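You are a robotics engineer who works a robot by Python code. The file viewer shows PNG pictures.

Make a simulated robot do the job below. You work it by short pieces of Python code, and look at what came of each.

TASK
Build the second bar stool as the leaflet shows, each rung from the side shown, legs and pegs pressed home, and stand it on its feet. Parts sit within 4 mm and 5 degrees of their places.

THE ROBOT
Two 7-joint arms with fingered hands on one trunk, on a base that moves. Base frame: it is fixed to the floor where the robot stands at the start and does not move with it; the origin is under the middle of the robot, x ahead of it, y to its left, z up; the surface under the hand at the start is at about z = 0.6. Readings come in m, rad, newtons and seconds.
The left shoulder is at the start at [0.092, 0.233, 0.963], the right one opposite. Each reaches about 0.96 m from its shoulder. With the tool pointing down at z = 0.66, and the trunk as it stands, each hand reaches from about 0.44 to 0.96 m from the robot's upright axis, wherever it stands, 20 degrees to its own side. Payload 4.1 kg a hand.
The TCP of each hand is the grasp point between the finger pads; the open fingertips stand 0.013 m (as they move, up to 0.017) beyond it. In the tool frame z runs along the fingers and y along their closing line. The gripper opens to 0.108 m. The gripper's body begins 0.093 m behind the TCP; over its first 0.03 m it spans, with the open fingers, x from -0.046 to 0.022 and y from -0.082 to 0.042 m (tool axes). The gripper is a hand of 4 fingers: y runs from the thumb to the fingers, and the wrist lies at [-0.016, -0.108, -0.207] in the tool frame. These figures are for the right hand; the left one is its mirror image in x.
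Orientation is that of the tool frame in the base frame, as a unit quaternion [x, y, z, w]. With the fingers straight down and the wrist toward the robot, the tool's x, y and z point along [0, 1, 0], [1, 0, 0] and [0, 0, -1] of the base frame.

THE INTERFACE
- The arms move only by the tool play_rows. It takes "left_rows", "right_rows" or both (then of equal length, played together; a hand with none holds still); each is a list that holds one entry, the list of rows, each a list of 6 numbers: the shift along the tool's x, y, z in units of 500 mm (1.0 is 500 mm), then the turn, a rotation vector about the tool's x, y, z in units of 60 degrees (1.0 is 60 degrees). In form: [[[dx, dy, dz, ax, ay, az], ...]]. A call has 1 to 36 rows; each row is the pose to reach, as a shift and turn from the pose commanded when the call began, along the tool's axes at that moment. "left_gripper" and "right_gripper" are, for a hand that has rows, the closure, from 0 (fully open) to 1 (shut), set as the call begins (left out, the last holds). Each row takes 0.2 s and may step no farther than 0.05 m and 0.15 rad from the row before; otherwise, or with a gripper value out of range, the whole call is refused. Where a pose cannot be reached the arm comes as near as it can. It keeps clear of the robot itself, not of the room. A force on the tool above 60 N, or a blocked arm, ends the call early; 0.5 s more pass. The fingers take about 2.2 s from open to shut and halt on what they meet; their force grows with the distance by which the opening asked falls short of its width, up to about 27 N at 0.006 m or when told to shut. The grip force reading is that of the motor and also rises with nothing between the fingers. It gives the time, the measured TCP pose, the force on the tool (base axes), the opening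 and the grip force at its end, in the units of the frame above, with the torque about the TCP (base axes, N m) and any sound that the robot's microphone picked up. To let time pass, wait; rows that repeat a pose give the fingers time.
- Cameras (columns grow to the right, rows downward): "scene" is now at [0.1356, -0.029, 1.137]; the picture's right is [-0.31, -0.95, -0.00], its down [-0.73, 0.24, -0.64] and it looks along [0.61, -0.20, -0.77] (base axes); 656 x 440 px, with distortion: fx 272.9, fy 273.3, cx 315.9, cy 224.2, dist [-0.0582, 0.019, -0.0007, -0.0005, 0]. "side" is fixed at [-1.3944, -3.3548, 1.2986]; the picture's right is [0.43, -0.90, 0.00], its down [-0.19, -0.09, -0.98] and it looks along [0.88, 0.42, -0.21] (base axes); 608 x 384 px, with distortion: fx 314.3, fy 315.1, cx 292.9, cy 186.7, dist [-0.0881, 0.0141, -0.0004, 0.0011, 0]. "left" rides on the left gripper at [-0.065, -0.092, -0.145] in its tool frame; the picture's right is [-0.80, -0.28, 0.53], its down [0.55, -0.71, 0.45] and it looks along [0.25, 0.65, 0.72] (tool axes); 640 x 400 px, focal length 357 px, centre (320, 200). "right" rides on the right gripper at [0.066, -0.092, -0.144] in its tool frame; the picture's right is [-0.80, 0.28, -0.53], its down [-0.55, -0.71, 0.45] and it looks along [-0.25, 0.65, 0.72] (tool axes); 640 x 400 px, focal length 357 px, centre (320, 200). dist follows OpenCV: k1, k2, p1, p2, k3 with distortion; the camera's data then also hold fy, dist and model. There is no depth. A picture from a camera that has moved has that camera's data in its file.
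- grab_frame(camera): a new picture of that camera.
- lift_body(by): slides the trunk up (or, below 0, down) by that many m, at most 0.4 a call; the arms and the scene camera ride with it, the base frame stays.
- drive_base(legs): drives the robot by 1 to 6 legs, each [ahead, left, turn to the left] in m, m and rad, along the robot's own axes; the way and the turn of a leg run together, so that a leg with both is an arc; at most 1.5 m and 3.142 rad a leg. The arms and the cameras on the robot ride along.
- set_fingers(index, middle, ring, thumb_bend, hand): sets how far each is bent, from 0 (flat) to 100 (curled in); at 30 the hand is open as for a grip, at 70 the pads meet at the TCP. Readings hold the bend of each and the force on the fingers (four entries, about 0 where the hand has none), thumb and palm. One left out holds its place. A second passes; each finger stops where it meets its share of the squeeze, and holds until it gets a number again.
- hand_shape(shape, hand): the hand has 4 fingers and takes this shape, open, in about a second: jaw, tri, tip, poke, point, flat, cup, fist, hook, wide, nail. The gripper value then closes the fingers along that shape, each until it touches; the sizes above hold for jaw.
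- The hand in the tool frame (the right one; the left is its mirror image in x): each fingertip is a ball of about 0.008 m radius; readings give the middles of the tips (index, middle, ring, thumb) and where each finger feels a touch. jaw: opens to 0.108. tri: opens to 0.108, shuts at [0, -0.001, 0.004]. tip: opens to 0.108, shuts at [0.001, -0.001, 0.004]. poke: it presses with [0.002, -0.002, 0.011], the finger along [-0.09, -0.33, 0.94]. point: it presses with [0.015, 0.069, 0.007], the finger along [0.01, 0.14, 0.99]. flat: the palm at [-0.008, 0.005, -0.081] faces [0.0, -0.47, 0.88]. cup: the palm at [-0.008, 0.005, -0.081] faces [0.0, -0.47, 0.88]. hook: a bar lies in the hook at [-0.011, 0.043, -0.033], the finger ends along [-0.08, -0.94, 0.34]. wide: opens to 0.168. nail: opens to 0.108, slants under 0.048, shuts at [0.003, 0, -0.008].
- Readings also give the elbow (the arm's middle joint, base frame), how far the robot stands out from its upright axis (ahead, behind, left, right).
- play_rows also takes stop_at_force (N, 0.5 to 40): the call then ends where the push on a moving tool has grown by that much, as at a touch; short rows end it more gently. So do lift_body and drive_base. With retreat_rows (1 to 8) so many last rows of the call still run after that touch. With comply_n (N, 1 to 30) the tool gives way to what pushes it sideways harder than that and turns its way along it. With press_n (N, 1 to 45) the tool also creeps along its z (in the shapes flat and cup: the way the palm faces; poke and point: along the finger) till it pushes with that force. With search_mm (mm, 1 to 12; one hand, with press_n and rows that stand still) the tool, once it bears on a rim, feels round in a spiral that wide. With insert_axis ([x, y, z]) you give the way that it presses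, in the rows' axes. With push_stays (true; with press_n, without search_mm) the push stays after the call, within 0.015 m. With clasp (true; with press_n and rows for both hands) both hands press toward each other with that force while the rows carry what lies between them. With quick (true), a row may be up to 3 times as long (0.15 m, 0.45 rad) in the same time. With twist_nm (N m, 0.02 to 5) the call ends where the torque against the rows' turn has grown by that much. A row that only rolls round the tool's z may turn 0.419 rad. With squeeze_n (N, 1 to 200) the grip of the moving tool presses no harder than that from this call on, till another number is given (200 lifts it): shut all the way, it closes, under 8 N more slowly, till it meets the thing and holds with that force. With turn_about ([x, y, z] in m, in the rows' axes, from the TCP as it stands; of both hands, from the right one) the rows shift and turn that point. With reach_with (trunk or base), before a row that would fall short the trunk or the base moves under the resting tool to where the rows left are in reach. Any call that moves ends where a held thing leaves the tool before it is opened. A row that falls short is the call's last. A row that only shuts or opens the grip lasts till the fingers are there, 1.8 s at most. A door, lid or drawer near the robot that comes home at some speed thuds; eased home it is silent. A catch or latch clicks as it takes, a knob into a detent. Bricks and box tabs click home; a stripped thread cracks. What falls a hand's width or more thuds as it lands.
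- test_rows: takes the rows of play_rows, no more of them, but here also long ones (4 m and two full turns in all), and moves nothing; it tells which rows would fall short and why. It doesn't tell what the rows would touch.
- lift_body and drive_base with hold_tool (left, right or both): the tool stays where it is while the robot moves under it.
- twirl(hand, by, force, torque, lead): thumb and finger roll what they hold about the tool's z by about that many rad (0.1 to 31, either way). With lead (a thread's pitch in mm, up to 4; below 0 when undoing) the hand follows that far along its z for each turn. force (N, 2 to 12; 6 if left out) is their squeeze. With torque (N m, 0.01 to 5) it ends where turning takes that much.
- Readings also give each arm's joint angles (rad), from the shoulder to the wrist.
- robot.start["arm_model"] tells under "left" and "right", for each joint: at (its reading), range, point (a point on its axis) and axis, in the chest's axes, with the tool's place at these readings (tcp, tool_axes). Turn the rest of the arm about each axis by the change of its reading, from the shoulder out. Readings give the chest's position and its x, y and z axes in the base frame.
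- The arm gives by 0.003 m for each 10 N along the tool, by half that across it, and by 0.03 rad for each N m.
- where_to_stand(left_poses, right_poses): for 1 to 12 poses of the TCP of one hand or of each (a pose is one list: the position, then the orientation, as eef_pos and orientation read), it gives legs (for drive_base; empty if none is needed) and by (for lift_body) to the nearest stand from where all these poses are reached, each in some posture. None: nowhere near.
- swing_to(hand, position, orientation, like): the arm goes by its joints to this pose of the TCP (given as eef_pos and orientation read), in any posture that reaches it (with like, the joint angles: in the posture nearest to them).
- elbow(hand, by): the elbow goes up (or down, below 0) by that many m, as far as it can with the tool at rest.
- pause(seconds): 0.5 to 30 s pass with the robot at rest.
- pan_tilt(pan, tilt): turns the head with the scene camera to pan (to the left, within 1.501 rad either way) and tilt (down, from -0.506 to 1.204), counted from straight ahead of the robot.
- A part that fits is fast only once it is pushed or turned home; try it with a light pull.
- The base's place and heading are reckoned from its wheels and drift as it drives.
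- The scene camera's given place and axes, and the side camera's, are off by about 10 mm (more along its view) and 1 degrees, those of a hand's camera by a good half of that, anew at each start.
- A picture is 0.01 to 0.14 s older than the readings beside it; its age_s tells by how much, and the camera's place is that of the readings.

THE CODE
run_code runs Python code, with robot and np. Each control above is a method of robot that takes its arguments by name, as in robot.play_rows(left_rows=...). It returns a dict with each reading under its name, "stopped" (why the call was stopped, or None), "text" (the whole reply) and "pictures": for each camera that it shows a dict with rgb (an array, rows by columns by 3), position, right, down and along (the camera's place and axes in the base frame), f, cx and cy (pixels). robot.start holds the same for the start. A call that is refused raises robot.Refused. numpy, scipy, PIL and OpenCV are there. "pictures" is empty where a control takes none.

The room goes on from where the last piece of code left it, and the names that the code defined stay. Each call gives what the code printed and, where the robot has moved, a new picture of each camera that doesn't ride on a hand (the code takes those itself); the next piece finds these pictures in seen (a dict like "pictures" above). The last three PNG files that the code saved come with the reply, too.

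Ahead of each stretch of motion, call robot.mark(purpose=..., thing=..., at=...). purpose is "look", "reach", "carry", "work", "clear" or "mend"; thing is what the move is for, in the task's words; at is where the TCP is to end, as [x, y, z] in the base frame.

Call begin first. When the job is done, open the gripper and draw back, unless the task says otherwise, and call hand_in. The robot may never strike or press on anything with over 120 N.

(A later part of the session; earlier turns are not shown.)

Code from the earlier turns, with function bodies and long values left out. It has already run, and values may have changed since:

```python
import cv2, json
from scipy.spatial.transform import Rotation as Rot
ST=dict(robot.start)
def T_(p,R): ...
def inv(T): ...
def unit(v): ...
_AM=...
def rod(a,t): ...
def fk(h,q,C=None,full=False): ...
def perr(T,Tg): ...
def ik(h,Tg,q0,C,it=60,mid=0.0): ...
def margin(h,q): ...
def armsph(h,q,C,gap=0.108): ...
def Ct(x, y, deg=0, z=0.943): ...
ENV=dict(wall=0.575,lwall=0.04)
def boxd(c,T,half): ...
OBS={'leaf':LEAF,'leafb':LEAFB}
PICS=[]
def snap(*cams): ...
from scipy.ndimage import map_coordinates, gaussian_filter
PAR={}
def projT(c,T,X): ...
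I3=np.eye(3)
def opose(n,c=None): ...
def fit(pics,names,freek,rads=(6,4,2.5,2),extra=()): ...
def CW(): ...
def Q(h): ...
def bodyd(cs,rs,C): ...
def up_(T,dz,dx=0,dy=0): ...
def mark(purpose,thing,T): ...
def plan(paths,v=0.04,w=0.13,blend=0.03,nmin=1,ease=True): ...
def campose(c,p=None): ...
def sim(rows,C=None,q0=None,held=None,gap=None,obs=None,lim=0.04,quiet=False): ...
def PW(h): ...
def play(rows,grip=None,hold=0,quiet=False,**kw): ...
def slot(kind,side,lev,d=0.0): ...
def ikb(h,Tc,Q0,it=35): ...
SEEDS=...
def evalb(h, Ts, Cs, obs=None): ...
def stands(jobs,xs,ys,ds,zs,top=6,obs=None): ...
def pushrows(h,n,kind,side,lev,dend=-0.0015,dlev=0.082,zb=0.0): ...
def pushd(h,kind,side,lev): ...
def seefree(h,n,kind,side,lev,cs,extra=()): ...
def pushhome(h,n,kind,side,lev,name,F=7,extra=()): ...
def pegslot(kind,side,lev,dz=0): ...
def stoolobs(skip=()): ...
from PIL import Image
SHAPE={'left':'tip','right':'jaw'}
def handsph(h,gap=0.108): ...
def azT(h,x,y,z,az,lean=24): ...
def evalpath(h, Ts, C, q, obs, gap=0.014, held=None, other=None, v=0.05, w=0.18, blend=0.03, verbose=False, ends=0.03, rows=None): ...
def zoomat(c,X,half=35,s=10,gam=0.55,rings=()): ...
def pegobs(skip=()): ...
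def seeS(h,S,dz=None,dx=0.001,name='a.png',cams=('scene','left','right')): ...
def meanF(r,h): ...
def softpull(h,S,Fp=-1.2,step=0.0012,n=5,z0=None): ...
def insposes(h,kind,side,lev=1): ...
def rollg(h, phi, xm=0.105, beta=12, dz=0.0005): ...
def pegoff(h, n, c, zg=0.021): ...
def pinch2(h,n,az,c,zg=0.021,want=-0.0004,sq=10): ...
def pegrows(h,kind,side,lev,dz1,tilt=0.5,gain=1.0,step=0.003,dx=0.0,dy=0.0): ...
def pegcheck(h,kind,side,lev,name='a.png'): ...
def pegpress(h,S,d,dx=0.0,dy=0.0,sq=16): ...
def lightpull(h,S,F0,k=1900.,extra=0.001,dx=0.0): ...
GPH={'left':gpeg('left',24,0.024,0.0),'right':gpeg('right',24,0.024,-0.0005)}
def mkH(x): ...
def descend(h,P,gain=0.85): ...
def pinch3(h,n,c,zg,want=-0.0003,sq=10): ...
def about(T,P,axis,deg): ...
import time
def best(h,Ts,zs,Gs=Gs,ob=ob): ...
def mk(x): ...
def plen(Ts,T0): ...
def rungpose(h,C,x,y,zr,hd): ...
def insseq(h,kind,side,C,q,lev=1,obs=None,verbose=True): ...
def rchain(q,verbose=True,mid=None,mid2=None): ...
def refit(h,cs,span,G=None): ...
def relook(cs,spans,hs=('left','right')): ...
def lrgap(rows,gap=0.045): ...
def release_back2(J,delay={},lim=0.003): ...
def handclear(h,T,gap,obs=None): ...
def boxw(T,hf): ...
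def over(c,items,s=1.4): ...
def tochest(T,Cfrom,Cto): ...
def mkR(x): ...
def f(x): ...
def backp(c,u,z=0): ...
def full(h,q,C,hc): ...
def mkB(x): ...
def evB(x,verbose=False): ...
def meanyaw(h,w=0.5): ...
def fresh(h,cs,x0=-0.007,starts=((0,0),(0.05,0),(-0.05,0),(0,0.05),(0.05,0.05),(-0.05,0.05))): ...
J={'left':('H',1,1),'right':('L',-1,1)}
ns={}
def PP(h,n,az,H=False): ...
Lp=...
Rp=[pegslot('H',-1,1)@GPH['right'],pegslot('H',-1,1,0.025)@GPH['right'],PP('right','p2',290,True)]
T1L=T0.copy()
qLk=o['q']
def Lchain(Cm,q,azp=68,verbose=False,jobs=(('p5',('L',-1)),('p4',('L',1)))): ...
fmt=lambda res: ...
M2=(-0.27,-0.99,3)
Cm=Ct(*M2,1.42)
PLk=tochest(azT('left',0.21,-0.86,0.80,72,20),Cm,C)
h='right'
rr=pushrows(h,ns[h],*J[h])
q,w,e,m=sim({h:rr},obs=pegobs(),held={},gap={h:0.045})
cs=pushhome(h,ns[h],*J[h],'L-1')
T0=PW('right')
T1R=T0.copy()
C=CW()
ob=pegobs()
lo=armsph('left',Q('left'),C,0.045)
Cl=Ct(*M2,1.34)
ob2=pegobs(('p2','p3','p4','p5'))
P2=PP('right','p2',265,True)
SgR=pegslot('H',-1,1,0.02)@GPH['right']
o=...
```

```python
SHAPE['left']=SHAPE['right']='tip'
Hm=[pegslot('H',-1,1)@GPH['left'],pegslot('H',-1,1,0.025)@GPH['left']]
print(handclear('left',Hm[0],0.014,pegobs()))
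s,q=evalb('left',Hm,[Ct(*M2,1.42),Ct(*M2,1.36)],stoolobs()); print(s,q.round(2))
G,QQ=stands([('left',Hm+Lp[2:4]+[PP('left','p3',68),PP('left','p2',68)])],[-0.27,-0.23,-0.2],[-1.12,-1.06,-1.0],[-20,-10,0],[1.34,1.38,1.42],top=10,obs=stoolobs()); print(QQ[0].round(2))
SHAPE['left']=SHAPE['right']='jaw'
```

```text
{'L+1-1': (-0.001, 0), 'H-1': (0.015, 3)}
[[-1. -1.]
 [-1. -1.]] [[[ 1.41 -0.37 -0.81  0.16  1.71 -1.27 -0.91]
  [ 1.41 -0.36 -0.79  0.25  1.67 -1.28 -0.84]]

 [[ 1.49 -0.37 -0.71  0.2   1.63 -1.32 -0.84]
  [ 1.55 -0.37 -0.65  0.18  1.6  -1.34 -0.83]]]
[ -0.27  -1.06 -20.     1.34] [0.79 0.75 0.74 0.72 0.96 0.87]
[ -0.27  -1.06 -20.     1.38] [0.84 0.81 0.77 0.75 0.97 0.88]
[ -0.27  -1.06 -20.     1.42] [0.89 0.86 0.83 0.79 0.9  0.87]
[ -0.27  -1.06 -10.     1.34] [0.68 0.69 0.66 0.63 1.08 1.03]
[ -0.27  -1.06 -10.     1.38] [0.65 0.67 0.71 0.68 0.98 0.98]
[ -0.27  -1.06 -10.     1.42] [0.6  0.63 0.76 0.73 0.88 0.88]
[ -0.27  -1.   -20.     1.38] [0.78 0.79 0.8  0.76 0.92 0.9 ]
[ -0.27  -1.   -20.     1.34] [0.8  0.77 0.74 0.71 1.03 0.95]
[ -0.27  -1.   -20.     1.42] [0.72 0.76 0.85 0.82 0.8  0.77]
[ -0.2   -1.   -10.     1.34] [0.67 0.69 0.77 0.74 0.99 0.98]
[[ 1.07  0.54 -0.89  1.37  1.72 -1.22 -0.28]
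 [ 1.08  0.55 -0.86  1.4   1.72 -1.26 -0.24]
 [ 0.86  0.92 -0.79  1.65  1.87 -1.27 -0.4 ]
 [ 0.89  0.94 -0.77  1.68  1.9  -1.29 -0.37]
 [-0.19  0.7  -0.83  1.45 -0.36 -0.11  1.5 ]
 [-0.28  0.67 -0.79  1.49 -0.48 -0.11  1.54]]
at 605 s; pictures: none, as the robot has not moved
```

```python
h='right'; T0=PW(h); T1=T0.copy(); T1[:3,3]+=slot('L',-1,1)[:3,0]*0.0017; mark('work','rung home',T1)
r=play({h:[T1]},hold=2); print(meanF(r,h),pushd(h,'L',-1,1))
cs=snap('scene','right'); fit(cs,None,['dL-1'],(3,2,2)); print(PAR['dL-1']*1000)
c=cs[1]; X=slot('L',-1,1)[:3,3]; Image.fromarray(np.hstack([zoomat(PICS[452],X,45,6,0.5),zoomat(c,X,45,6,0.5)])).save('a.png')
print(ST['stands out'])
```

```text
t 605.4 stopped: None base [-0.361, -1.2078, 0.339] chest z 1.422
  right [0.2975, -0.9696, 0.9591] F [-0.6, -2.9, 1.2] M [-0.01, -0.03, -0.07] gap 0.0448 grip 0.0 ff [2.7, 0.1, 0.0, 0.1, 0.0, 0.1] q [0.696, 0.169, -0.965, 1.332, -0.01, -1.365, 1.756]
  err right [-1.9  0.8 -0.2  0.9 -1.8  2.1]
['left_mean force: [-0.67, -0.15, -0.18]', 'right_mean force: [-1.21, -2.49, 1.13]']
[-1.21 -2.49  1.13] (np.float64(-0.0012), array([-0.005 , -0.0015]))
pics [(453, 'scene'), (454, 'right')]
median resid 0.34 px 1448
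[ 0.619  -0.3154 -0.2955]
[0.755, 0.289, 0.53, 0.325]
at 605 s; pictures: scene, side, a.png
```

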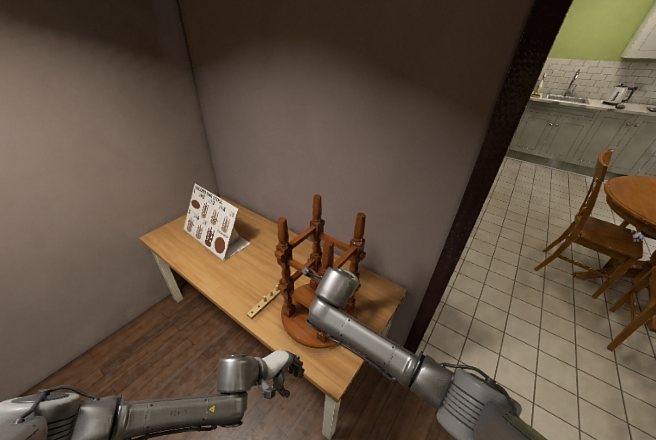

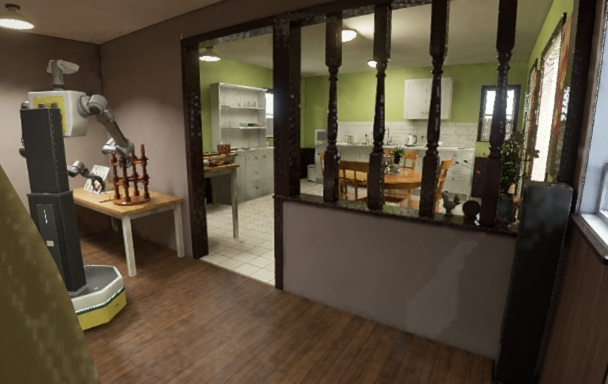

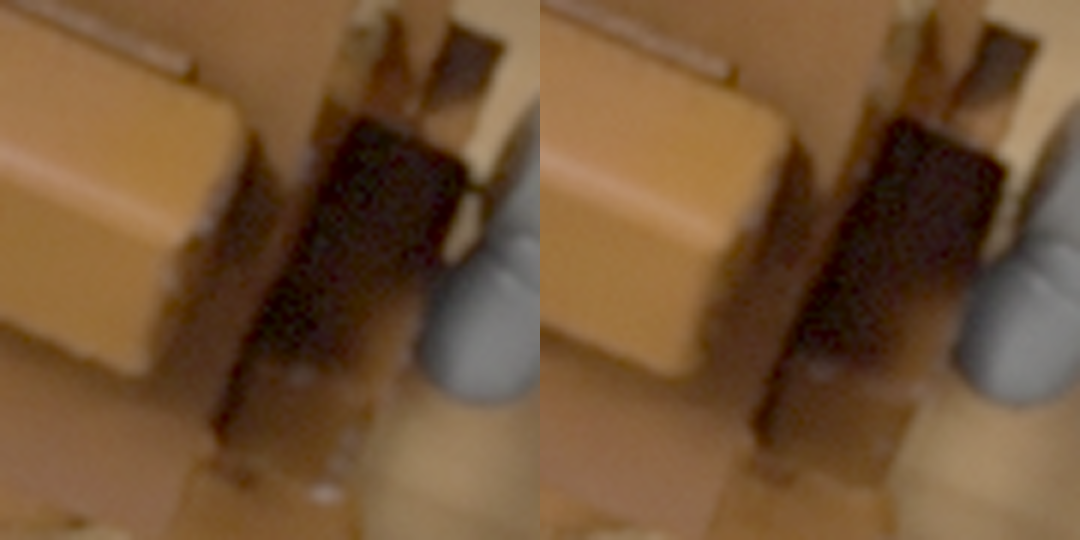

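```python
def rectleg(c,n,s0=0.0,s1=0.49,w=0.04,k=2200):
    T=opose(n); Tc=campose(c); ss=np.arange(s0,s1,1/k); uu=np.arange(-w,w,1/k); mid=T[:3,3]+T[:3,2]*0.25; e=unit(np.cross(T[:3,2],mid-Tc[:3,3]))
    X=(T[:3,3]+ss[:,None,None]*T[:3,2]+uu[None,:,None]*e).reshape(-1,3); u=projT(c,Tc,X); u[((X-Tc[:3,3])@Tc[:3,2])<0.02]=-9
    I=np.stack([map_coordinates(c['rgb'][...,j].astype(float),[u[:,1],u[:,0]],order=1) for j in range(3)],1).reshape(len(ss),len(uu),3)
    I=(255*(I/255)**0.6).astype(np.uint8).copy()
    for s in np.arange(0,0.5,0.02):
        if s0<=s<s1: y=int((s-s0)*k); cv2.line(I,(0,y),(12,y),(0,255,0),1); cv2.putText(I,'%d'%round(s*1000),(0,y-2),0,0.35,(0,255,0),1)
    for u_ in(-0.02,-0.01,0.01,0.02): x=int((u_+w)*k); I[::8,x]=(0,255,255)
    return I
Image.fromarray(np.hstack([rectleg(PICS[i],n,0.0,0.40) for i,n in((428,'L-1-1'),(428,'L+1-1'),(451,'L-1-1'),(431,'L-1+1'),(378,'L+1-1'),(383,'L+1-1'),(432,'L+1-1'),(376,'L+1-1'),(376,'L-1+1'))])).save('a.png')
```

```text
at 605 s; pictures: a.png
```

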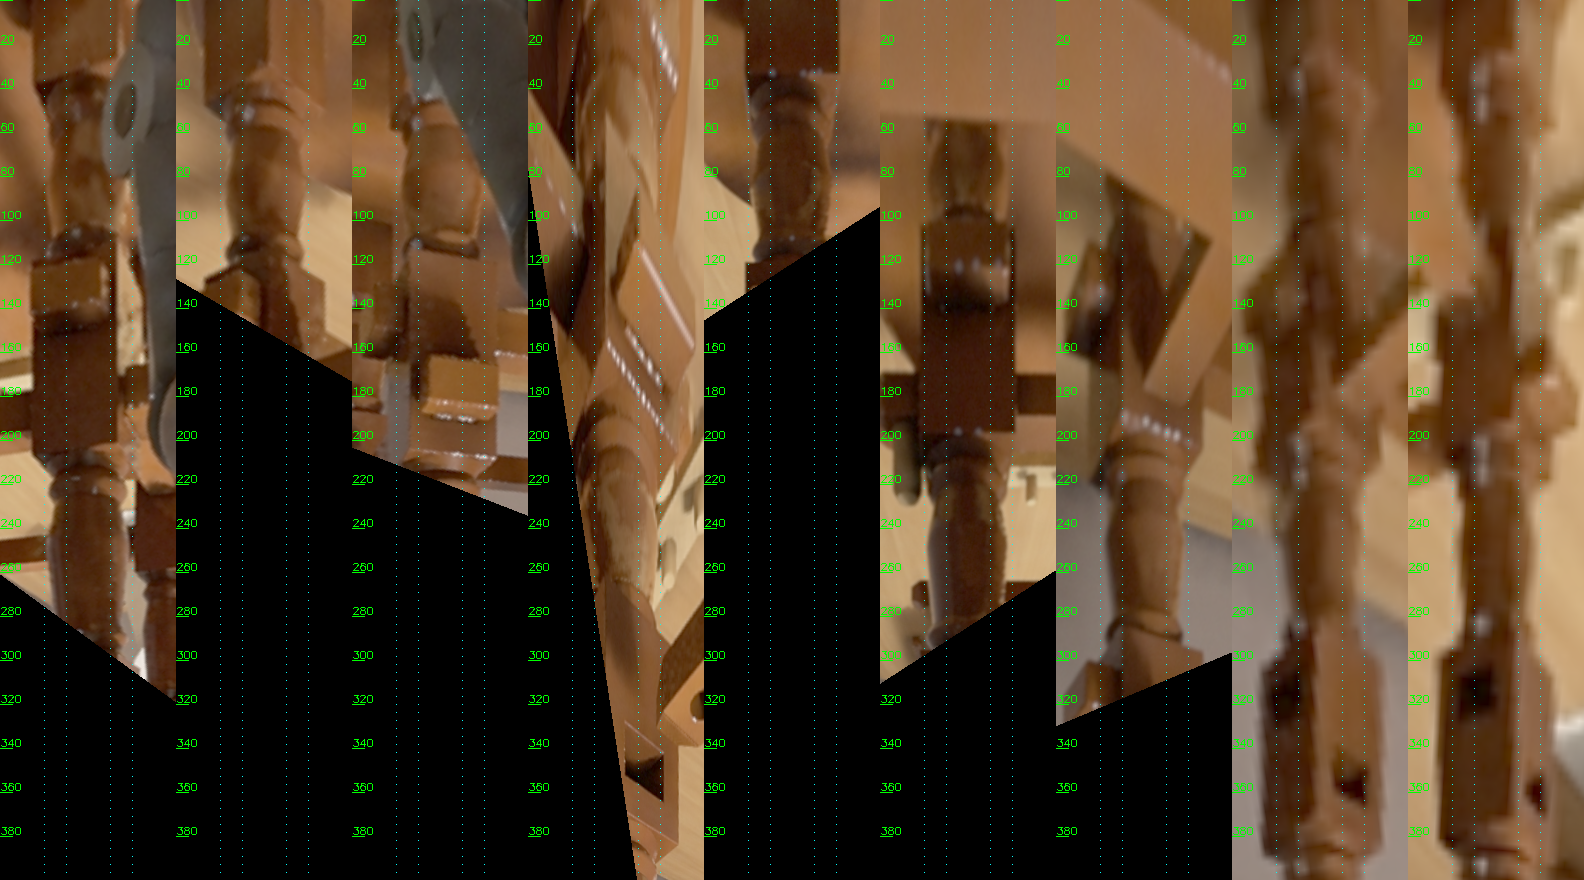

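```python
AP=0.0928
def bsd(l,hf): l=np.abs(l)-hf; return np.linalg.norm(np.maximum(l,0),axis=-1)+np.minimum(l.max(-1),0)
PROF=np.array([[0,.0197],[.049,.018],[.058,.018],[.066,.0138],[.087,.0176],[.110,.0135],[.119,.018],[.127,.018],[.212,.018],[.223,.018],[.232,.0138],[.252,.0178],[.285,.0135],[.294,.018],[.302,.018],[.387,.018],[.43,.019],[.48,.014]])
PEGP=np.array([[0.1208,sy*AP,0.1874+0.0097+0.0152+l*0.1747] for sy in(-1,1) for l in(0,1)]+[[sx*AP,0.1208,0.1513+0.0097+0.0152+l*0.1747] for sx in(-1,1) for l in(0,1)])
def stoolsd(P,parts=False):
    x,y,z=P[...,0],P[...,1],P[...,2]; ax,ay=np.abs(x)-AP,np.abs(y)-AP
    l=np.stack([np.hypot(x,y)-0.165,np.abs(z+0.016)-0.016],-1); seat=np.linalg.norm(np.maximum(l,0),axis=-1)+np.minimum(l.max(-1),0)
    blk=np.min([bsd(np.stack([ax,ay,z-zc],-1),np.array([.0197,.0197,hz])) for zc,hz in((.0245,.0245),(.1694,.0427),(.3441,.0427))],0)
    l=np.stack([np.hypot(ax,ay)-np.interp(z,*PROF.T),np.abs(z-0.24)-0.24],-1); neck=np.linalg.norm(np.maximum(l,0),axis=-1)+np.minimum(l.max(-1),0)
    rg=[]
    for lv in(0,0.1747):
        rg+=[bsd(np.stack([x-0.0025,ay,z-.1874-lv],-1),np.array([.129,.01,.0097])),bsd(np.stack([x+0.1195,ay,z-.1874-lv],-1),np.array([.007,.0156,.0097])),
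             bsd(np.stack([y-0.0025,ax,z-.1513-lv],-1),np.array([.129,.01,.0097])),bsd(np.stack([y+0.1195,ax,z-.1513-lv],-1),np.array([.007,.0156,.0097]))]
    rg=np.min(rg,0); pg=np.min([bsd(P-p,np.array([.006,.006,.0152])) for p in PEGP],0)
    D=np.stack([seat,blk,neck,rg,pg],-1)
    return D if parts else D.min(-1)
def legG(h,leg,s,alpha,idx,beta=5,depth=0.008):
    # tool pose in the stool frame; alpha: azimuth of the hand's own axis (wrist to TCP); idx=+1: index toward the foot
    sg=1 if h=='right' else -1; x=np.array([0,0,idx*sg*1.]); a=np.radians(alpha); u=np.array([np.cos(a),np.sin(a),0]); k=np.radians(27.5)
    z=rod(x,k)@u; R=np.c_[x,np.cross(z,x),z]; R=R@rod([0,1,0],-sg*np.radians(beta))
    return T_(np.array([leg[0]*AP,leg[1]*AP,s])-R@np.array([-0.0095*sg,-0.002,-depth]),R)
SHAPE['left']=SHAPE['right']='jaw'
G=legG('right',(1,-1),0.088,45,1); print(G.round(3),G[:3,:3]@unit(np.array([0.016,0.108,0.207])))
def hclear(h,G,gap=0.05):
    c,r=handsph(h,gap); c=np.r_[c,[[-0.016*(1 if h=='right' else -1),-0.108,-0.207]]]; r=np.r_[r,0.05]; D=stoolsd(c@G[:3,:3].T+G[:3,3],True)-r[:,None]; D[:6,2]=1; D[8,2]=1; D[:6,1]+=0.008; D[8,1]+=0.008; D[6:12,1:3]+=0.004
    i=np.unravel_index(D.argmin(),D.shape); return D.min(),i
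for h,leg in(('right',(1,-1)),('right',(-1,-1)),('left',(-1,1)),('left',(1,1))):
    inw=np.degrees(np.arctan2(-leg[1],-leg[0]))
    for s in(0.088,0.257):
        for idx in(1,-1):
            print(h,leg,s,idx,'inward %d'%inw,' '.join('%4d'%round(1000*hclear(h,legG(h,leg,s,inw+d,idx))[0]) for d in range(-120,121,15)))
print(' '*32,' '.join('%4d'%d for d in range(-120,121,15)))
```

```text
[[ 0.026  0.954  0.3    0.097]
 [ 0.083 -0.301  0.95  -0.085]
 [ 0.996  0.    -0.087  0.097]
 [ 0.     0.     0.     1.   ]] [ 0.7069  0.7073 -0.009 ]
right (1, -1) 0.088 1 inward 135  -26    9   23   23   21   19   19   21   23   22   20   19   13   13   11   11  -14
right (1, -1) 0.088 -1 inward 135  -24    6   22   21   19   19   21   22   22   21   19   19   21   22    6  -25  -28
right (1, -1) 0.257 1 inward 135  -26    2    0    0    3    8    8   13   20   27   26   24   19   19   16   16  -14
right (1, -1) 0.257 -1 inward 135  -15   17   17   18   16   15   15   15   10    9    9   10   15   21   19    6  -26
right (-1, -1) 0.088 1 inward 45  -26    6   23   23   21   19   19   21   23   23   21   19   19   21   23   22  -14
right (-1, -1) 0.088 -1 inward 45  -24    6   19   20   19   19   21   22   22   21   19   19   21   22    6  -25  -28
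right (-1, -1) 0.257 1 inward 45  -26    7   28   28   26   25   25   27   28   28   26   25   25   26   25   25  -14
right (-1, -1) 0.257 -1 inward 45  -15   25   24   26   25   24   26   27   27   26   25   24   26   27   27    7  -26
left (-1, 1) 0.088 1 inward -45  -14   22   23   21   19   19   21   23   23   21   19   19   21   23   23    6  -26
left (-1, 1) 0.088 -1 inward -45  -28  -25    6   22   21   19   19   21   22   22   21   19   19   20   19    6  -24
left (-1, 1) 0.257 1 inward -45  -14   25   25   26   25   25   26   28   28   27   25   25   26   28   28    7  -26
left (-1, 1) 0.257 -1 inward -45  -26    6   27   27   26   24   25   26   27   27   26   24   25   26   24   25  -15
left (1, 1) 0.088 1 inward -135  -14   11   11   13   13   19   20   22   23   21   19   19   21   23   23    8  -26
left (1, 1) 0.088 -1 inward -135  -28  -25    6   22   21   19   19   21   22   22   21   19   19   21   22    6  -24
left (1, 1) 0.257 1 inward -135  -14   16   16   19   19   24   26   27   20   13    8    8    3    0    0    2  -26
left (1, 1) 0.257 -1 inward -135  -26    6   19   21   15   10    9    9   10   15   15   15   16   18   17   17  -15
                                 -120 -105  -90  -75  -60  -45  -30  -15    0   15   30   45   60   75   90  105  120
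at 605 s; pictures: none, as the robot has not moved
```

```python
print(SEEDS.round(2))
S0=opose('S'); ZT=0.6003
HULL=np.array([[0.165*np.cos(a),0.165*np.sin(a),z] for a in np.linspace(0,2*np.pi,16,endpoint=False) for z in(-0.032,0)]+[[sx*(AP+.012),sy*(AP+.012),0.48] for sx in(-1,1) for sy in(-1,1)]+[[sx*(AP+.03),sy*(AP+.03),0.39] for sx in(-1,1) for sy in(-1,1)])
def flippath(p,diag,sdir,ts,S0=None):
    # p: (N,7) psi_mid,psi_end,dxm,dym,dzm,dxe,dye ; returns (N,T,4,4) poses of the seat frame
    S0=opose('S') if S0 is None else S0; N=len(p); n=S0[:3,:3]@np.array([1,-diag,0])/np.sqrt(2); c0=np.array([0,0,0.172]); cw=S0[:3,3]+S0[:3,:3]@c0
    b=4*ts*(1-ts); th=np.pi*ts*sdir; psi=np.radians(p[:,1:2]*ts+p[:,0:1]*b)
    R=Rot.from_rotvec(np.stack([0*psi,0*psi,psi],-1).reshape(-1,3)).as_matrix().reshape(N,-1,3,3)@Rot.from_rotvec(th[:,None]*n).as_matrix()[None]@S0[:3,:3]
    c=np.stack([cw[0]+p[:,5:6]*ts+p[:,2:3]*b,cw[1]+p[:,6:7]*ts+p[:,3:4]*b,ZT+0.229+0.115*ts+(0.045+p[:,4:5])*np.sin(np.pi*ts).clip(0)**0.7],-1)
    T=np.zeros((N,len(ts),4,4)); T[...,:3,:3]=R; T[...,:3,3]=c-R@c0; T[...,3,3]=1; return T
RAD7=np.array([.06,.062,.064,.06,.058,.054,.05,.047,.05])
def armpts(P,A):
    fe=P[:,4]+A[:,4]*((P[:,5]-P[:,4])*A[:,4]).sum(1)[:,None]
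    return np.stack([(P[:,1]+P[:,3])/2,(P[:,1]+3*P[:,3])/4,P[:,3],(P[:,3]+P[:,4])/2,P[:,4],(P[:,4]*2+fe)/3,(P[:,4]+2*fe)/3,fe,P[:,5]],1)
def envd(w):
    f=w.reshape(-1,3); d=np.minimum(np.minimum(ENV['wall']-f[:,0],ENV['lwall']-f[:,1]),boxd(f,T_([0.281,-0.717,0.55],I3),np.array([0.306,0.711,0.05])))
    d=np.minimum(d,boxd(f,*OBS['leaf'])); d=np.minimum(d,boxd(f,T_([0.176,-0.9425,0.6088],I3),np.array([.16,.012,.0085]))); return d.reshape(w.shape[:-1])
def chestd(l): return np.minimum(bsd(l-[0,0,-.1],np.array([.15,.15,.19])),bsd(l-[.1,0,.17],np.array([.07,.07,.08])))
FSEED=np.array([[0.3,0.8,-0.8,1.6,0.5,-1.2,1.5],[0.3,0.8,-0.8,1.6,0.5,-1.2,-1.5],[0.2,0.4,0.0,1.5,-1.0,-1.0,1.5],[0.2,0.4,0,1.5,1.5,-1.0,-1.5]])
def track(h,Tw,Cs,St,seeds=FSEED,Q0=None):
    # Tw (N,T,4,4) tool poses, Cs (N,4,4), St (N,T,4,4) stool poses
    N,nT=Tw.shape[:2]; nS=len(seeds) if Q0 is None else 1; Ci=np.linalg.inv(Cs); Tc=np.repeat(Ci[:,None]@Tw,nS,0); Cw=np.repeat(Cs,nS,0); Si=np.repeat(np.linalg.inv(St),nS,0)
    Qs=np.tile(seeds,(N,1)) if Q0 is None else Q0; r=_AM[h]['rng']; s=np.full(N*nS,9.); W=[];QQ=[]; hc,hr=handsph(h,0.03); e=np.zeros(N*nS)
    for k in range(nT):
        Qn,n,P,A=ikb(h,Tc[:,k],Qs,25 if k==0 else 5)
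        mg=np.minimum(np.minimum(Qn-r[:,0],r[:,1]-Qn).min(1),Qn[:,3]-0.3); dq=np.abs(Qn-Qs).max(1) if k else 0*n; Qs=Qn; QQ.append(Qn)
        pts=armpts(P,A); w=pts@Cw[:,:3,:3].transpose(0,2,1)+Cw[:,None,:3,3]; W.append(w)
        ds=(stoolsd(w@Si[:,k,:3,:3].transpose(0,2,1)+Si[:,k,None,:3,3])-RAD7).min(1); de=(envd(w)-RAD7).min(1); db=(chestd(pts[:,1:])-RAD7[1:]).min(1)
        cam=(Tc[:,k,:3,:3]@hc[14]+Tc[:,k,:3,3]); dc=(np.linalg.norm(pts[:,4:8]-cam[:,None],axis=2)-RAD7[4:8]-0.028).min(1)
        s=np.minimum.reduce([s,mg,ds*12,de*12,0.15+db*8,0.2+dc*10,(0.9-dq)]); e=np.maximum(e,n)
    s=s-np.maximum(e-0.002,0)*15
    hw=hc@Tw[...,:3,:3].transpose(0,1,3,2)+Tw[...,None,:3,3]; hl=hc@(Ci[:,None]@Tw)[...,:3,:3].transpose(0,1,3,2)+(Ci[:,None]@Tw)[...,None,:3,3]
    sh=np.minimum((envd(hw)-hr).min((1,2))*12,(chestd(hl)-hr).min((1,2))*10)
    s=np.minimum(s.reshape(N,nS),sh[:,None]); j=s.argmax(1); i=np.arange(N)*nS+j
    return s.max(1),np.stack(W,1)[i],np.stack(QQ,1)[i],hw
TS=np.linspace(0,1,10)
def flipeval(X,diag,sdir,sec,idx=None):
    # X: bx,by,bd,bz,aL,aR, 7 path values
    N=len(X); Cs=np.array([Ct(*x[:4]) for x in X]); St=flippath(X[:,6:],diag,sdir,TS); out={}
    for h,leg,s_,col in(('left',(diag,1),sec[0],4),('right',(-diag,-1),sec[1],5)):
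        inw=np.degrees(np.arctan2(-leg[1],-leg[0])); best=None
        for ix in((1,-1) if idx is None else (idx[col-4],)):
            G=np.array([legG(h,leg,s_,inw+np.clip(a,-92,92),ix) for a in X[:,col]]); r=track(h,St@G[:,None],Cs,St)+(np.full(N,ix),)
            if best is None: best=list(r)
            else:
                m=r[0]>best[0]
                for a,b in zip(best,r): a[m]=b[m]
        out[h]=best
    hr=handsph('left',0.03)[1]; a=np.concatenate([out['left'][1],out['left'][3][:,:,9:]],2); b=np.concatenate([out['right'][1],out['right'][3][:,:,9:]],2); rr=np.r_[RAD7,hr[9:]]
    lr=(np.linalg.norm(a[:,:,:,None]-b[:,:,None],axis=-1)-rr[:,None]-rr).min((1,2,3))
    hw=HULL@St[...,:3,:3].transpose(0,1,3,2)+St[...,None,:3,3]; Cl_=np.linalg.inv(Cs)[:,None]@St; hl=HULL@Cl_[...,:3,:3].transpose(0,1,3,2)+Cl_[...,None,:3,3]
    ss=np.minimum(np.minimum((ENV['wall']-hw[...,0]).min((1,2))*10,chestd(hl).min((1,2))*8),envd(hw).min((1,2))*30)
    bf=np.minimum(np.minimum(np.hypot(X[:,0]-0.04,X[:,1]+1.37)-0.42,np.where(X[:,1]>-1.66,-0.19-X[:,0],0.1-X[:,0])),1.42-X[:,3])
    ef=np.minimum(0.1-np.abs(X[:,11]),np.minimum(0.05-X[:,12],X[:,12]+0.09))
    parts=np.c_[out['left'][0],out['right'][0],lr*10,ss]
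    return np.minimum(parts,0.5).min(1)+0.15*np.minimum(parts,0.5).mean(1)+10*np.minimum(bf,0)+10*np.minimum(ef,0),parts,out
def cem(diag,sdir,sec,m,sd,N=90,gens=8,idx=None,seed=0):
    rs=np.random.RandomState(seed); m=np.array(m,float); sd=np.array(sd,float); E=np.zeros((0,13)); Es=np.zeros(0)
    for g in range(gens):
        X=m+sd*rs.randn(N,13); X[:,4:6]=X[:,4:6].clip(-92,92); X[:,10]=X[:,10].clip(0,0.2); X[:,3]=X[:,3].clip(0.9,1.42); X[:,0]=np.where(X[:,1]>-1.66,np.minimum(X[:,0],-0.19),X[:,0]); X[:,11]=X[:,11].clip(-.1,.1); X[:,12]=X[:,12].clip(-.09,.05)
        s,parts,out=flipeval(X,diag,sdir,sec,idx); E=np.r_[E,X]; Es=np.r_[Es,s]; o=np.argsort(-Es)[:12]; E,Es=E[o],Es[o]; m=E.mean(0); sd=0.4*sd+0.75*E.std(0)
    s,parts,out=flipeval(E[:1],diag,sdir,sec,idx); return E[0],s[0],parts[0],(int(out['left'][4][0]),int(out['right'][4][0])),out,m,sd
t0=time.time(); res=cem(-1,1,(0.257,0.088),[-0.28,-0.95,-20,1.1,0,0,0,0,-0.04,0,0.03,0,0],[.08,.12,20,.1,50,50,20,50,.05,.05,.03,.05,.04],gens=3); print(res[:4],time.time()-t0)
```

```text
[[ 0.2  0.1  0.3  1.6 -0.3 -1.1 -0.8]
 [ 0.2  0.1  0.3  1.6 -0.3 -1.1  1.6]
 [ 0.3  0.3 -0.3  1.6  0.  -1.1 -0.8]
 [ 0.3  0.3 -0.3  1.6  0.  -1.1  1.6]
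 [ 0.6  0.6 -0.9  1.6  0.2 -1.1 -0.8]
 [ 0.6  0.6 -0.9  1.6  0.2 -1.1  1.6]
 [ 1.   0.8 -1.4  1.6  0.3 -1.1 -0.8]
 [ 1.   0.8 -1.4  1.6  0.3 -1.1  1.6]
 [ 1.4  0.7 -1.9  1.6  0.4 -1.1 -0.8]
 [ 1.4  0.7 -1.9  1.6  0.4 -1.1  1.6]
 [ 0.5  1.2  0.   1.6  1.  -1.1 -0.8]
 [ 0.5  1.2  0.   1.6  1.  -1.1  1.6]]
(array([ -0.3319,  -1.1269,  -9.6741,   1.0503, -92.    , -83.9821, -18.078 ,  96.1168,  -0.0408,  -0.0089,   0.0147,   0.0395,   0.0211]), np.float64(0.03391499707224843), array([ 0.0228, -0.0027,  2.0886,  0.4568]), (1, -1)) 11.671632289886475
at 605 s; pictures: none, as the robot has not moved
```

```python
FR={}; t0=time.time()
for diag,sec,m0 in((-1,(0.257,0.088),[-0.26,-0.92,-25]),(1,(0.088,0.257),[-0.3,-1.55,30])):
    for sdir in(1,-1):
        res=cem(diag,sdir,sec,m0+[1.1,0,0,0,0,-0.04,0,0.04,0,0],[.08,.15,22,.1,50,50,20,55,.05,.05,.04,.05,.04],gens=9); FR[diag,sdir,sec]=res
        print(diag,sdir,sec,res[0].round(2).tolist(),'score %.2f'%res[1],res[2].round(2),res[3],'%.0f s'%(time.time()-t0))
```

```text
-1 1 (0.257, 0.088) [-0.33, -1.02, -2.3, 1.16, -92.0, -82.08, -24.17, 89.32, -0.0, 0.05, 0.03, -0.1, -0.01] score 0.07 [0.03 0.06 2.49 0.56] (-1, -1) 33 s
-1 -1 (0.257, 0.088) [-0.26, -0.83, -35.65, 1.07, -75.28, -79.73, -9.45, 24.85, 0.06, -0.09, 0.09, -0.01, 0.02] score 0.07 [0.03 0.07 2.7  0.58] (1, 1) 67 s
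1 1 (0.088, 0.257) [-0.38, -1.51, 16.6, 0.92, 84.5, 92.0, 12.68, -41.46, 0.02, -0.09, 0.03, 0.04, 0.05] score 0.03 [-0.01  0.01  2.43  0.69] (1, 1) 102 s
1 -1 (0.088, 0.257) [-0.38, -1.19, 17.3, 1.03, 92.0, 92.0, -22.85, -33.66, -0.09, -0.08, 0.04, 0.03, 0.04] score 0.06 [0.02 0.03 2.36 0.69] (-1, -1) 136 s
at 605 s; pictures: none, as the robot has not moved
```

```python
def diagnose(x,diag,sdir,sec,idx,hs=('left','right')):
    s,parts,out=flipeval(np.array([x],float),diag,sdir,sec,idx); St=flippath(np.array([x[6:]],float),diag,sdir,TS)[0]; C=Ct(*x[:4]); print('parts',parts[0].round(2))
    for h,leg,s_,col in(('left',(diag,1),sec[0],4),('right',(-diag,-1),sec[1],5)):
        if h not in hs: continue
        inw=np.degrees(np.arctan2(-leg[1],-leg[0])); G=legG(h,leg,s_,inw+x[col],out[h][4][0])
        for k in range(len(TS)):
            q=out[h][2][0,k]; w=out[h][1][0,k]; T=St[k]@G; e=perr(fk(h,q,C),T); Si=inv(St[k]); Ci=inv(C)
            ds=stoolsd(w@Si[:3,:3].T+Si[:3,3])-RAD7; de=envd(w)-RAD7; db=chestd((w@Ci[:3,:3].T+Ci[:3,3])[1:])-RAD7[1:]
            print(h[0],k,q.round(2),'e%.3f m%.2f stool %.3f@%d env %.3f@%d body %.3f hand %.3f'%(np.linalg.norm(e[:3]),margin(h,q),ds.min(),ds.argmin(),de.min(),de.argmin(),db.min(),(envd(out[h][3][0,k])-handsph(h,.03)[1]).min()),'wrist',(Ci@np.r_[w[-1],1])[:3].round(2))
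r_=FR[-1,-1,(0.257,0.088)]; diagnose(r_[0],-1,-1,(0.257,0.088),r_[3])
diagnose([-0.19,-0.78,-45,1.05,-90,-90,0,0,0,0,0.02,0,0],-1,1,(0.257,0.088),None)
```

```text
parts [0.03 0.07 2.7  0.58]
l 0 [ 0.35  0.76 -0.5   2.36  1.43 -0.59  1.12] e0.000 m0.16 stool 0.126@8 env 0.011@2 body 0.197 hand 0.263 wrist [ 0.44  0.25 -0.15]
l 1 [ 0.4   0.74 -0.47  2.3   1.63 -0.51  0.66] e0.000 m0.22 stool 0.126@8 env 0.004@2 body 0.210 hand 0.277 wrist [ 0.47  0.24 -0.14]
l 2 [ 0.4   0.61 -0.37  2.15  1.94 -0.6   0.02] e0.000 m0.37 stool 0.123@7 env 0.017@2 body 0.183 hand 0.260 wrist [ 0.5   0.23 -0.17]
l 3 [ 0.41  0.41 -0.24  1.94  2.08 -0.84 -0.52] e0.000 m0.58 stool 0.101@7 env 0.067@2 body 0.137 hand 0.240 wrist [ 0.54  0.22 -0.2 ]
l 4 [ 0.48  0.25 -0.13  1.69  2.15 -1.09 -1.  ] e0.000 m0.65 stool 0.090@7 env 0.092@2 body 0.105 hand 0.210 wrist [ 0.59  0.2  -0.23]
l 5 [ 0.59  0.16 -0.04  1.41  2.16 -1.33 -1.45] e0.000 m0.56 stool 0.092@7 env 0.111@2 body 0.097 hand 0.175 wrist [ 0.65  0.19 -0.25]
l 6 [ 0.73  0.13  0.04  1.15  2.13 -1.52 -1.88] e0.000 m0.48 stool 0.075@5 env 0.129@7 body 0.110 hand 0.143 wrist [ 0.69  0.19 -0.26]
l 7 [ 0.84  0.14  0.09  0.96  2.05 -1.65 -2.28] e0.000 m0.35 stool 0.046@5 env 0.096@7 body 0.127 hand 0.131 wrist [ 0.73  0.2  -0.25]
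l 8 [ 0.85  0.18  0.1   0.98  1.96 -1.69 -2.59] e0.000 m0.32 stool 0.049@5 env 0.076@8 body 0.135 hand 0.132 wrist [ 0.73  0.23 -0.23]
l 9 [ 0.74  0.22  0.09  1.2   1.87 -1.65 -2.82] e0.000 m0.18 stool 0.069@5 env 0.076@8 body 0.130 hand 0.117 wrist [ 0.71  0.27 -0.22]
r 0 [ 0.88  0.33 -0.4   0.73  2.15 -1.17 -0.1 ] e0.000 m0.69 stool 0.059@5 env 0.107@8 body 0.155 hand 0.110 wrist [ 0.72 -0.25 -0.32]
r 1 [ 1.04  0.42 -0.37  0.79  2.11 -1.15 -0.21] e0.000 m0.75 stool 0.066@5 env 0.251@8 body 0.181 hand 0.197 wrist [ 0.77 -0.27 -0.18]
r 2 [ 1.18  0.46 -0.33  0.8   2.06 -1.16 -0.39] e0.000 m0.77 stool 0.076@5 env 0.326@8 body 0.193 hand 0.180 wrist [ 0.79 -0.28 -0.07]
r 3 [ 1.24  0.51 -0.3   0.92  2.02 -1.13 -0.54] e0.000 m0.84 stool 0.090@5 env 0.330@8 body 0.201 hand 0.182 wrist [ 0.78 -0.27  0.03]
r 4 [ 1.25  0.57 -0.29  1.14  1.99 -1.09 -0.68] e0.000 m0.87 stool 0.101@8 env 0.349@8 body 0.207 hand 0.202 wrist [ 0.75 -0.27  0.09]
r 5 [ 1.2   0.61 -0.26  1.4   1.96 -1.04 -0.83] e0.000 m0.90 stool 0.101@8 env 0.364@2 body 0.212 hand 0.237 wrist [ 0.71 -0.26  0.13]
r 6 [ 1.1   0.64 -0.21  1.69  1.94 -0.99 -1.01] e0.000 m0.82 stool 0.101@8 env 0.342@2 body 0.214 hand 0.289 wrist [ 0.64 -0.25  0.14]
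r 7 [ 0.95  0.64 -0.15  1.97  1.93 -0.97 -1.25] e0.000 m0.54 stool 0.101@8 env 0.307@2 body 0.211 hand 0.355 wrist [ 0.58 -0.24  0.11]
r 8 [ 0.74  0.59 -0.09  2.21  1.97 -1.01 -1.6 ] e0.000 m0.30 stool 0.101@8 env 0.267@2 body 0.195 hand 0.410 wrist [ 0.52 -0.24  0.05]
r 9 [ 0.45  0.5  -0.06  2.34  2.06 -1.15 -2.13] e0.000 m0.17 stool 0.101@8 env 0.251@2 body 0.161 hand 0.313 wrist [ 0.47 -0.25 -0.05]
parts [-0.   -0.45  2.4   0.59]
l 0 [ 0.22  0.31 -0.09  2.35  1.88 -1.31 -2.27] e0.000 m0.17 stool 0.087@8 env 0.035@2 body 0.111 hand 0.183 wrist [ 0.44  0.24 -0.15]
l 1 [ 0.44  0.35 -0.04  2.33  1.9  -1.19 -1.74] e0.000 m0.19 stool 0.087@8 env 0.075@2 body 0.128 hand 0.264 wrist [ 0.48  0.24 -0.06]
l 2 [ 0.62  0.39 -0.03  2.2   1.89 -1.1  -1.33] e0.000 m0.31 stool 0.087@8 env 0.115@1 body 0.150 hand 0.258 wrist [ 0.52  0.24 -0.01]
l 3 [ 0.76  0.42 -0.04  2.03  1.89 -1.05 -1.01] e0.000 m0.48 stool 0.087@8 env 0.134@1 body 0.168 hand 0.220 wrist [0.57 0.24 0.03]
l 4 [ 0.86  0.44 -0.08  1.83  1.9  -1.03 -0.75] e0.000 m0.68 stool 0.074@5 env 0.129@8 body 0.178 hand 0.182 wrist [0.62 0.24 0.03]
l 5 [ 0.92  0.45 -0.13  1.64  1.92 -1.02 -0.52] e0.000 m0.85 stool 0.063@5 env 0.098@8 body 0.184 hand 0.149 wrist [0.67 0.23 0.02]
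l 6 [ 0.95  0.45 -0.18  1.48  1.94 -1.02 -0.31] e0.000 m0.85 stool 0.053@6 env 0.075@8 body 0.185 hand 0.124 wrist [ 0.7   0.23 -0.01]
l 7 [ 0.94  0.45 -0.24  1.37  1.96 -1.02 -0.09] e0.000 m0.85 stool 0.044@6 env 0.063@8 body 0.183 hand 0.110 wrist [ 0.72  0.23 -0.06]
l 8 [ 0.9   0.45 -0.32  1.32  1.97 -1.02  0.15] e0.000 m0.85 stool 0.043@6 env 0.063@8 body 0.180 hand 0.109 wrist [ 0.72  0.23 -0.11]
l 9 [ 0.82  0.46 -0.4   1.32  1.99 -1.    0.39] e0.000 m0.86 stool 0.043@6 env 0.075@8 body 0.174 hand 0.122 wrist [ 0.7   0.23 -0.18]
r 0 [ 0.74  0.11  0.09  0.98  1.75 -1.64 -2.97] e0.004 m0.03 stool 0.032@6 env 0.085@8 body 0.105 hand 0.030 wrist [ 0.7  -0.22 -0.31]
r 1 [ 0.59  0.08  0.08  1.24  1.78 -1.58 -2.6 ] e0.000 m0.40 stool 0.038@5 env 0.088@8 body 0.079 hand 0.031 wrist [ 0.66 -0.22 -0.31]
r 2 [ 0.44  0.06  0.05  1.51  1.79 -1.51 -2.14] e0.000 m0.46 stool 0.031@5 env 0.087@4 body 0.055 hand 0.045 wrist [ 0.61 -0.22 -0.31]
r 3 [ 0.3   0.06  0.01  1.77  1.76 -1.41 -1.68] e0.000 m0.46 stool 0.038@6 env 0.102@4 body 0.040 hand 0.080 wrist [ 0.55 -0.21 -0.29]
r 4 [ 0.19  0.06 -0.04  2.02  1.7  -1.31 -1.18] e0.000 m0.47 stool 0.047@7 env 0.128@4 body 0.041 hand 0.136 wrist [ 0.49 -0.21 -0.25]
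r 5 [ 0.13  0.08 -0.09  2.24  1.58 -1.23 -0.65] e0.000 m0.27 stool 0.039@7 env 0.153@4 body 0.046 hand 0.209 wrist [ 0.45 -0.21 -0.21]
r 6 [ 0.14  0.1  -0.12  2.42  1.43 -1.21 -0.09] e0.000 m0.09 stool 0.046@7 env 0.168@4 body 0.048 hand 0.262 wrist [ 0.41 -0.21 -0.15]
r 7 [ 0.23  0.09 -0.12  2.48  1.3  -1.27  0.48] e0.017 m0.03 stool 0.062@7 env 0.165@3 body 0.046 hand 0.316 wrist [ 0.41 -0.21 -0.11]
r 8 [ 0.37  0.09 -0.08  2.48  1.25 -1.37  0.99] e0.027 m0.03 stool 0.075@8 env 0.143@2 body 0.052 hand 0.365 wrist [ 0.43 -0.21 -0.06]
r 9 [ 0.5   0.09 -0.03  2.48  1.27 -1.46  1.39] e0.004 m0.03 stool 0.074@8 env 0.129@2 body 0.066 hand 0.393 wrist [ 0.43 -0.21 -0.01]
at 605 s; pictures: none, as the robot has not moved
```

```python
def flippath(p,diag,sdir,ts,S0=None):
    # p: psi_mid,psi_end,dxm,dym,dzm,dxe,dye,delta
    S0=opose('S') if S0 is None else S0; N=len(p); a=np.radians(-45*diag+p[:,7]); n=np.c_[np.cos(a),np.sin(a),0*a]@S0[:3,:3].T; c0=np.array([0,0,0.172]); cw=S0[:3,3]+S0[:3,:3]@c0
    b=4*ts*(1-ts); th=np.pi*ts*sdir; psi=np.radians(p[:,1:2]*ts+p[:,0:1]*b)
    R=Rot.from_rotvec(np.stack([0*psi,0*psi,psi],-1).reshape(-1,3)).as_matrix().reshape(N,-1,3,3)@Rot.from_rotvec((th[None,:,None]*n[:,None]).reshape(-1,3)).as_matrix().reshape(N,-1,3,3)@S0[:3,:3]
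    c=np.stack([cw[0]+p[:,5:6]*ts+p[:,2:3]*b,cw[1]+p[:,6:7]*ts+p[:,3:4]*b,ZT+0.229+0.115*ts+(0.045+p[:,4:5])*np.sin(np.pi*ts).clip(0)**0.7],-1)
    T=np.zeros((N,len(ts),4,4)); T[...,:3,:3]=R; T[...,:3,3]=c-R@c0; T[...,3,3]=1; return T
AGR=np.arange(-120,121,5.); HCL={}
def hcl(h,leg,s,ix,a):
    k=(h,leg,s,ix)
    if k not in HCL: inw=np.degrees(np.arctan2(-leg[1],-leg[0])); HCL[k]=np.array([hclear(h,legG(h,leg,s,inw+d,ix))[0] for d in AGR])
    return np.interp(a,AGR,HCL[k])
def seedq(lam,br,s7):
    lam=np.asarray(lam); o=np.ones_like(lam)
    return np.stack([0.5+0.5*lam,0.15+0.85*lam,0.1-1.3*lam,1.6*o,(1.9+0.4*lam) if br<0 else (-1.2+0.4*lam),1.1*br*o,1.7*s7*o],-1)
OPTS=[(ix,br,s7) for ix in(1,-1) for br in(-1,1) for s7 in(1,-1)]
def flipeval(X,diag,sdir,sec,opts=None):
    # X: bx,by,bd,bz,aL,aR, 8 path values, lamL,lamR
    N=len(X); Cs=np.array([Ct(*x[:4]) for x in X]); St=flippath(X[:,6:14],diag,sdir,TS); out={}
    for h,leg,s_,col in(('left',(diag,1),sec[0],4),('right',(-diag,-1),sec[1],5)):
        inw=np.degrees(np.arctan2(-leg[1],-leg[0])); oo=OPTS if opts is None else opts[col-4]
        GG={ix:St@np.array([legG(h,leg,s_,inw+a,ix) for a in X[:,col]])[:,None] for ix in set(o[0] for o in oo)}; m=len(oo)
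        r=track(h,np.concatenate([GG[o[0]] for o in oo]),np.tile(Cs,(m,1,1)),np.tile(St,(m,1,1,1)),Q0=np.concatenate([seedq(X[:,col+10],o[1],o[2]) for o in oo]))
        s=np.minimum(r[0],np.concatenate([(hcl(h,leg,s_,o[0],X[:,col])-0.006)*50 for o in oo])).reshape(m,N); j=s.argmax(0); i=j*N+np.arange(N)
        out[h]=[s.max(0),r[1][i],r[2][i],r[3][i],np.array([oo[k][0] for k in j]),[oo[k] for k in j]]
    hr=handsph('left',0.03)[1]; a=np.concatenate([out['left'][1],out['left'][3][:,:,9:]],2); b=np.concatenate([out['right'][1],out['right'][3][:,:,9:]],2); rr=np.r_[RAD7,hr[9:]]
    lr=(np.linalg.norm(a[:,:,:,None]-b[:,:,None],axis=-1)-rr[:,None]-rr).min((1,2,3))
    hw=HULL@St[...,:3,:3].transpose(0,1,3,2)+St[...,None,:3,3]; Cl_=np.linalg.inv(Cs)[:,None]@St; hl=HULL@Cl_[...,:3,:3].transpose(0,1,3,2)+Cl_[...,None,:3,3]
    ss=np.minimum(np.minimum((ENV['wall']-hw[...,0]).min((1,2))*10,chestd(hl).min((1,2))*8),envd(hw).min((1,2))*30)
    bf=np.minimum(np.hypot(X[:,0]-0.04,X[:,1]+1.37)-0.40,np.where(X[:,1]>-1.66,-0.19-X[:,0],0.2-X[:,0]))
    parts=np.c_[out['left'][0],out['right'][0],lr*10,ss]
    return np.minimum(parts,0.5).min(1)+0.15*np.minimum(parts,0.5).mean(1)+10*np.minimum(bf,0)-DPEN*np.abs(np.sin(np.radians(X[:,13]))),parts,out
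DPEN=0.15
LO=np.array([-.7,-2.1,-70,0.92,-110,-110,-60,-120,-.2,-.2,0,-.1,-.09,-100,-0.2,-0.2]); HI=np.array([0.2,-.6,100,1.42,110,110,60,120,.15,.2,.2,.1,.05,100,1.2,1.2])
def cem(diag,sdir,sec,m,sd,N=70,gens=8,opts=None,seed=0,narrow=3,lo=None,hi=None):
    rs=np.random.RandomState(seed); m=np.array(m,float); sd=np.array(sd,float); E=np.zeros((0,16)); Es=np.zeros(0); EO=[]
    for g in range(gens):
        n=N if opts is None else N*3
        X=(m+sd*rs.randn(n,16)).clip(LO if lo is None else lo,HI if hi is None else hi); X[:,0]=np.where(X[:,1]>-1.66,np.minimum(X[:,0],-0.19),X[:,0])
        if g==0: X[0]=m
        s,parts,out=flipeval(X,diag,sdir,sec,opts); E=np.r_[E,X]; Es=np.r_[Es,s]; EO=EO+list(zip(out['left'][5],out['right'][5])); o=np.argsort(-Es)[:12]; E,Es=E[o],Es[o]; EO=[EO[i] for i in o]; m=E.mean(0); sd=0.45*sd+0.7*E.std(0)
        if opts is None and g>=narrow: opts=[[k for k,_ in __import__('collections').Counter(e[j] for e in EO).most_common(2)] for j in(0,1)]
    s,parts,out=flipeval(E[:1],diag,sdir,sec,[[EO[0][0]],[EO[0][1]]]); return E[0],s[0],parts[0],[[EO[0][0]],[EO[0][1]]],out,m,sd
SD0=[.06,.12,15,.1,35,35,15,35,.05,.05,.04,.05,.04,15,.35,.35]
FR={}; t0=time.time()
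for sdir in(1,-1):
    res=cem(-1,sdir,(0.257,0.088),[-0.24,-0.9,-28,1.1,-85,-85,0,10,-0.02,-0.02,0.04,0,0,0,0.4,0.4],SD0,gens=12); FR[-1,sdir,(0.257,0.088)]=res
    print(-1,sdir,res[0].round(2).tolist(),'score %.2f'%res[1],res[2].round(2),res[3],'%.0f s'%(time.time()-t0))
```

```text
-1 1 [-0.3, -0.98, -40.3, 1.12, -83.01, -99.78, -27.72, 29.93, -0.04, -0.05, 0.08, -0.01, -0.06, 0.16, 0.81, 1.02] score 0.06 [0.03 0.02 2.   0.76] [[(1, 1, -1)], [(-1, 1, 1)]] 28 s
-1 -1 [-0.23, -0.95, -30.58, 1.07, -92.7, -67.71, -23.41, 46.04, 0.02, -0.15, 0.06, -0.01, -0.03, 2.76, 1.04, 0.78] score 0.34 [0.28 0.3  2.68 0.76] [[(-1, 1, -1)], [(-1, 1, -1)]] 49 s
at 605 s; pictures: none, as the robot has not moved
```

```python
t0=time.time(); FL=[]
def run(diag,sdir,sec,m,seed=0,gens=13,opts=None,sd=None):
    res=cem(diag,sdir,sec,m,sd or SD0,gens=gens,seed=seed,opts=opts); FL.append((diag,sdir,sec,res))
    print(len(FL)-1,diag,sdir,sec,res[0].round(2).tolist(),'score %.2f'%res[1],res[2].round(2),res[3],'%.0f s'%(time.time()-t0)); return res
mb=[-0.24,-0.92,-28,1.1,-85,-80,-10,25,0,-0.06,0.05,0,0,0,0.7,0.7]; ma=[-0.28,-1.5,28,1.1,80,85,10,-25,0,0.06,0.05,0,0,0,0.7,0.7]
for sec in((0.088,0.088),(0.088,0.257),(0.257,0.088)):
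    for sdir in(1,-1): run(-1,sdir,sec,mb,seed=1)
```

```text
0 -1 1 (0.088, 0.088) [-0.27, -0.88, -25.61, 1.2, -76.45, -96.16, -25.97, 49.14, 0.01, -0.08, 0.05, -0.04, -0.04, -0.83, 1.09, 1.19] score 0.05 [0.03 0.02 2.03 0.65] [[(-1, 1, 1)], [(-1, 1, -1)]] 17 s
1 -1 -1 (0.088, 0.088) [-0.27, -0.96, -20.34, 0.92, -110.0, -74.89, -8.02, 47.79, 0.0, -0.11, 0.15, 0.01, 0.03, 3.25, 1.2, 1.2] score 0.33 [0.28 0.31 1.46 0.58] [[(1, 1, 1)], [(-1, 1, -1)]] 41 s
2 -1 1 (0.088, 0.257) [-0.3, -0.94, -50.27, 1.11, -77.49, -102.41, -26.29, 24.4, -0.03, -0.07, 0.2, -0.08, -0.08, 2.01, 0.9, 0.73] score 0.08 [0.05 0.05 2.43 0.76] [[(-1, 1, -1)], [(-1, 1, 1)]] 64 s
3 -1 -1 (0.088, 0.257) [-0.26, -0.98, -35.65, 1.03, -110.0, -65.59, 21.48, 58.18, 0.01, -0.16, 0.09, 0.01, 0.05, -5.27, 0.73, 1.1] score 0.25 [0.28 0.2  1.99 0.76] [[(1, 1, 1)], [(-1, 1, -1)]] 85 s
4 -1 1 (0.257, 0.088) [-0.27, -0.97, -46.34, 1.07, -94.3, -87.72, -13.15, 32.01, -0.03, 0.0, 0.1, -0.01, -0.04, -0.59, 0.43, 0.92] score 0.06 [0.16 0.02 2.01 0.57] [[(1, 1, -1)], [(-1, 1, 1)]] 102 s
5 -1 -1 (0.257, 0.088) [-0.3, -1.1, -28.28, 1.09, -99.31, -69.71, -0.01, 50.35, 0.0, -0.06, 0.01, -0.02, -0.09, 0.33, 0.91, 1.04] score 0.37 [0.31 0.35 2.58 0.32] [[(-1, 1, -1)], [(-1, 1, -1)]] 120 s
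at 605 s; pictures: none, as the robot has not moved
```

```python
t0=time.time()
for sec in((0.088,0.088),(0.088,0.257),(0.257,0.088)):
    for sdir in(1,-1): run(1,sdir,sec,ma,seed=1,sd=[.06,.2,18,.1,35,35,15,35,.05,.05,.04,.05,.04,15,.35,.35])
```

```text
6 1 1 (0.088, 0.088) [-0.33, -1.14, 6.72, 0.92, 38.73, 105.43, -0.29, -53.56, -0.02, 0.01, 0.03, 0.03, -0.03, -14.63, 0.97, 0.89] score 0.23 [0.21 0.25 1.99 0.4 ] [[(-1, 1, -1)], [(1, 1, 1)]] 20 s
7 1 -1 (0.088, 0.088) [-0.34, -1.18, 11.96, 1.16, 104.09, 70.23, 12.71, -69.05, 0.01, 0.04, 0.16, 0.01, -0.03, 0.45, 1.2, 1.19] score 0.05 [0.07 0.02 1.97 0.2 ] [[(-1, 1, 1)], [(-1, 1, -1)]] 44 s
8 1 1 (0.088, 0.257) [-0.31, -1.13, 1.37, 1.07, 102.24, 110.0, 20.1, -82.39, 0.06, 0.11, 0.05, -0.01, 0.05, -0.59, 0.77, 0.75] score 0.23 [0.18 0.21 1.65 0.64] [[(-1, 1, -1)], [(1, 1, 1)]] 64 s
9 1 -1 (0.088, 0.257) [-0.38, -1.08, 7.47, 0.92, 90.56, 76.76, 4.65, -66.58, -0.05, 0.14, 0.06, 0.0, -0.01, -3.31, 1.06, 0.73] score 0.21 [0.2  0.16 2.58 0.76] [[(1, 1, -1)], [(1, 1, -1)]] 86 s
10 1 1 (0.257, 0.088) [-0.36, -1.27, 18.26, 1.01, 71.55, 110.0, -27.64, -47.09, -0.04, 0.08, 0.03, -0.02, -0.07, -3.67, 0.9, 0.85] score 0.20 [0.16 0.31 1.91 0.45] [[(-1, 1, -1)], [(1, 1, 1)]] 108 s
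11 1 -1 (0.257, 0.088) [-0.38, -1.13, 15.21, 1.12, 71.11, 69.09, 30.23, -91.42, -0.05, 0.2, 0.12, -0.05, -0.02, 0.25, 0.83, 1.2] score 0.06 [0.02 0.02 2.9  0.76] [[(-1, -1, -1)], [(-1, 1, -1)]] 131 s
at 605 s; pictures: none, as the robot has not moved
```

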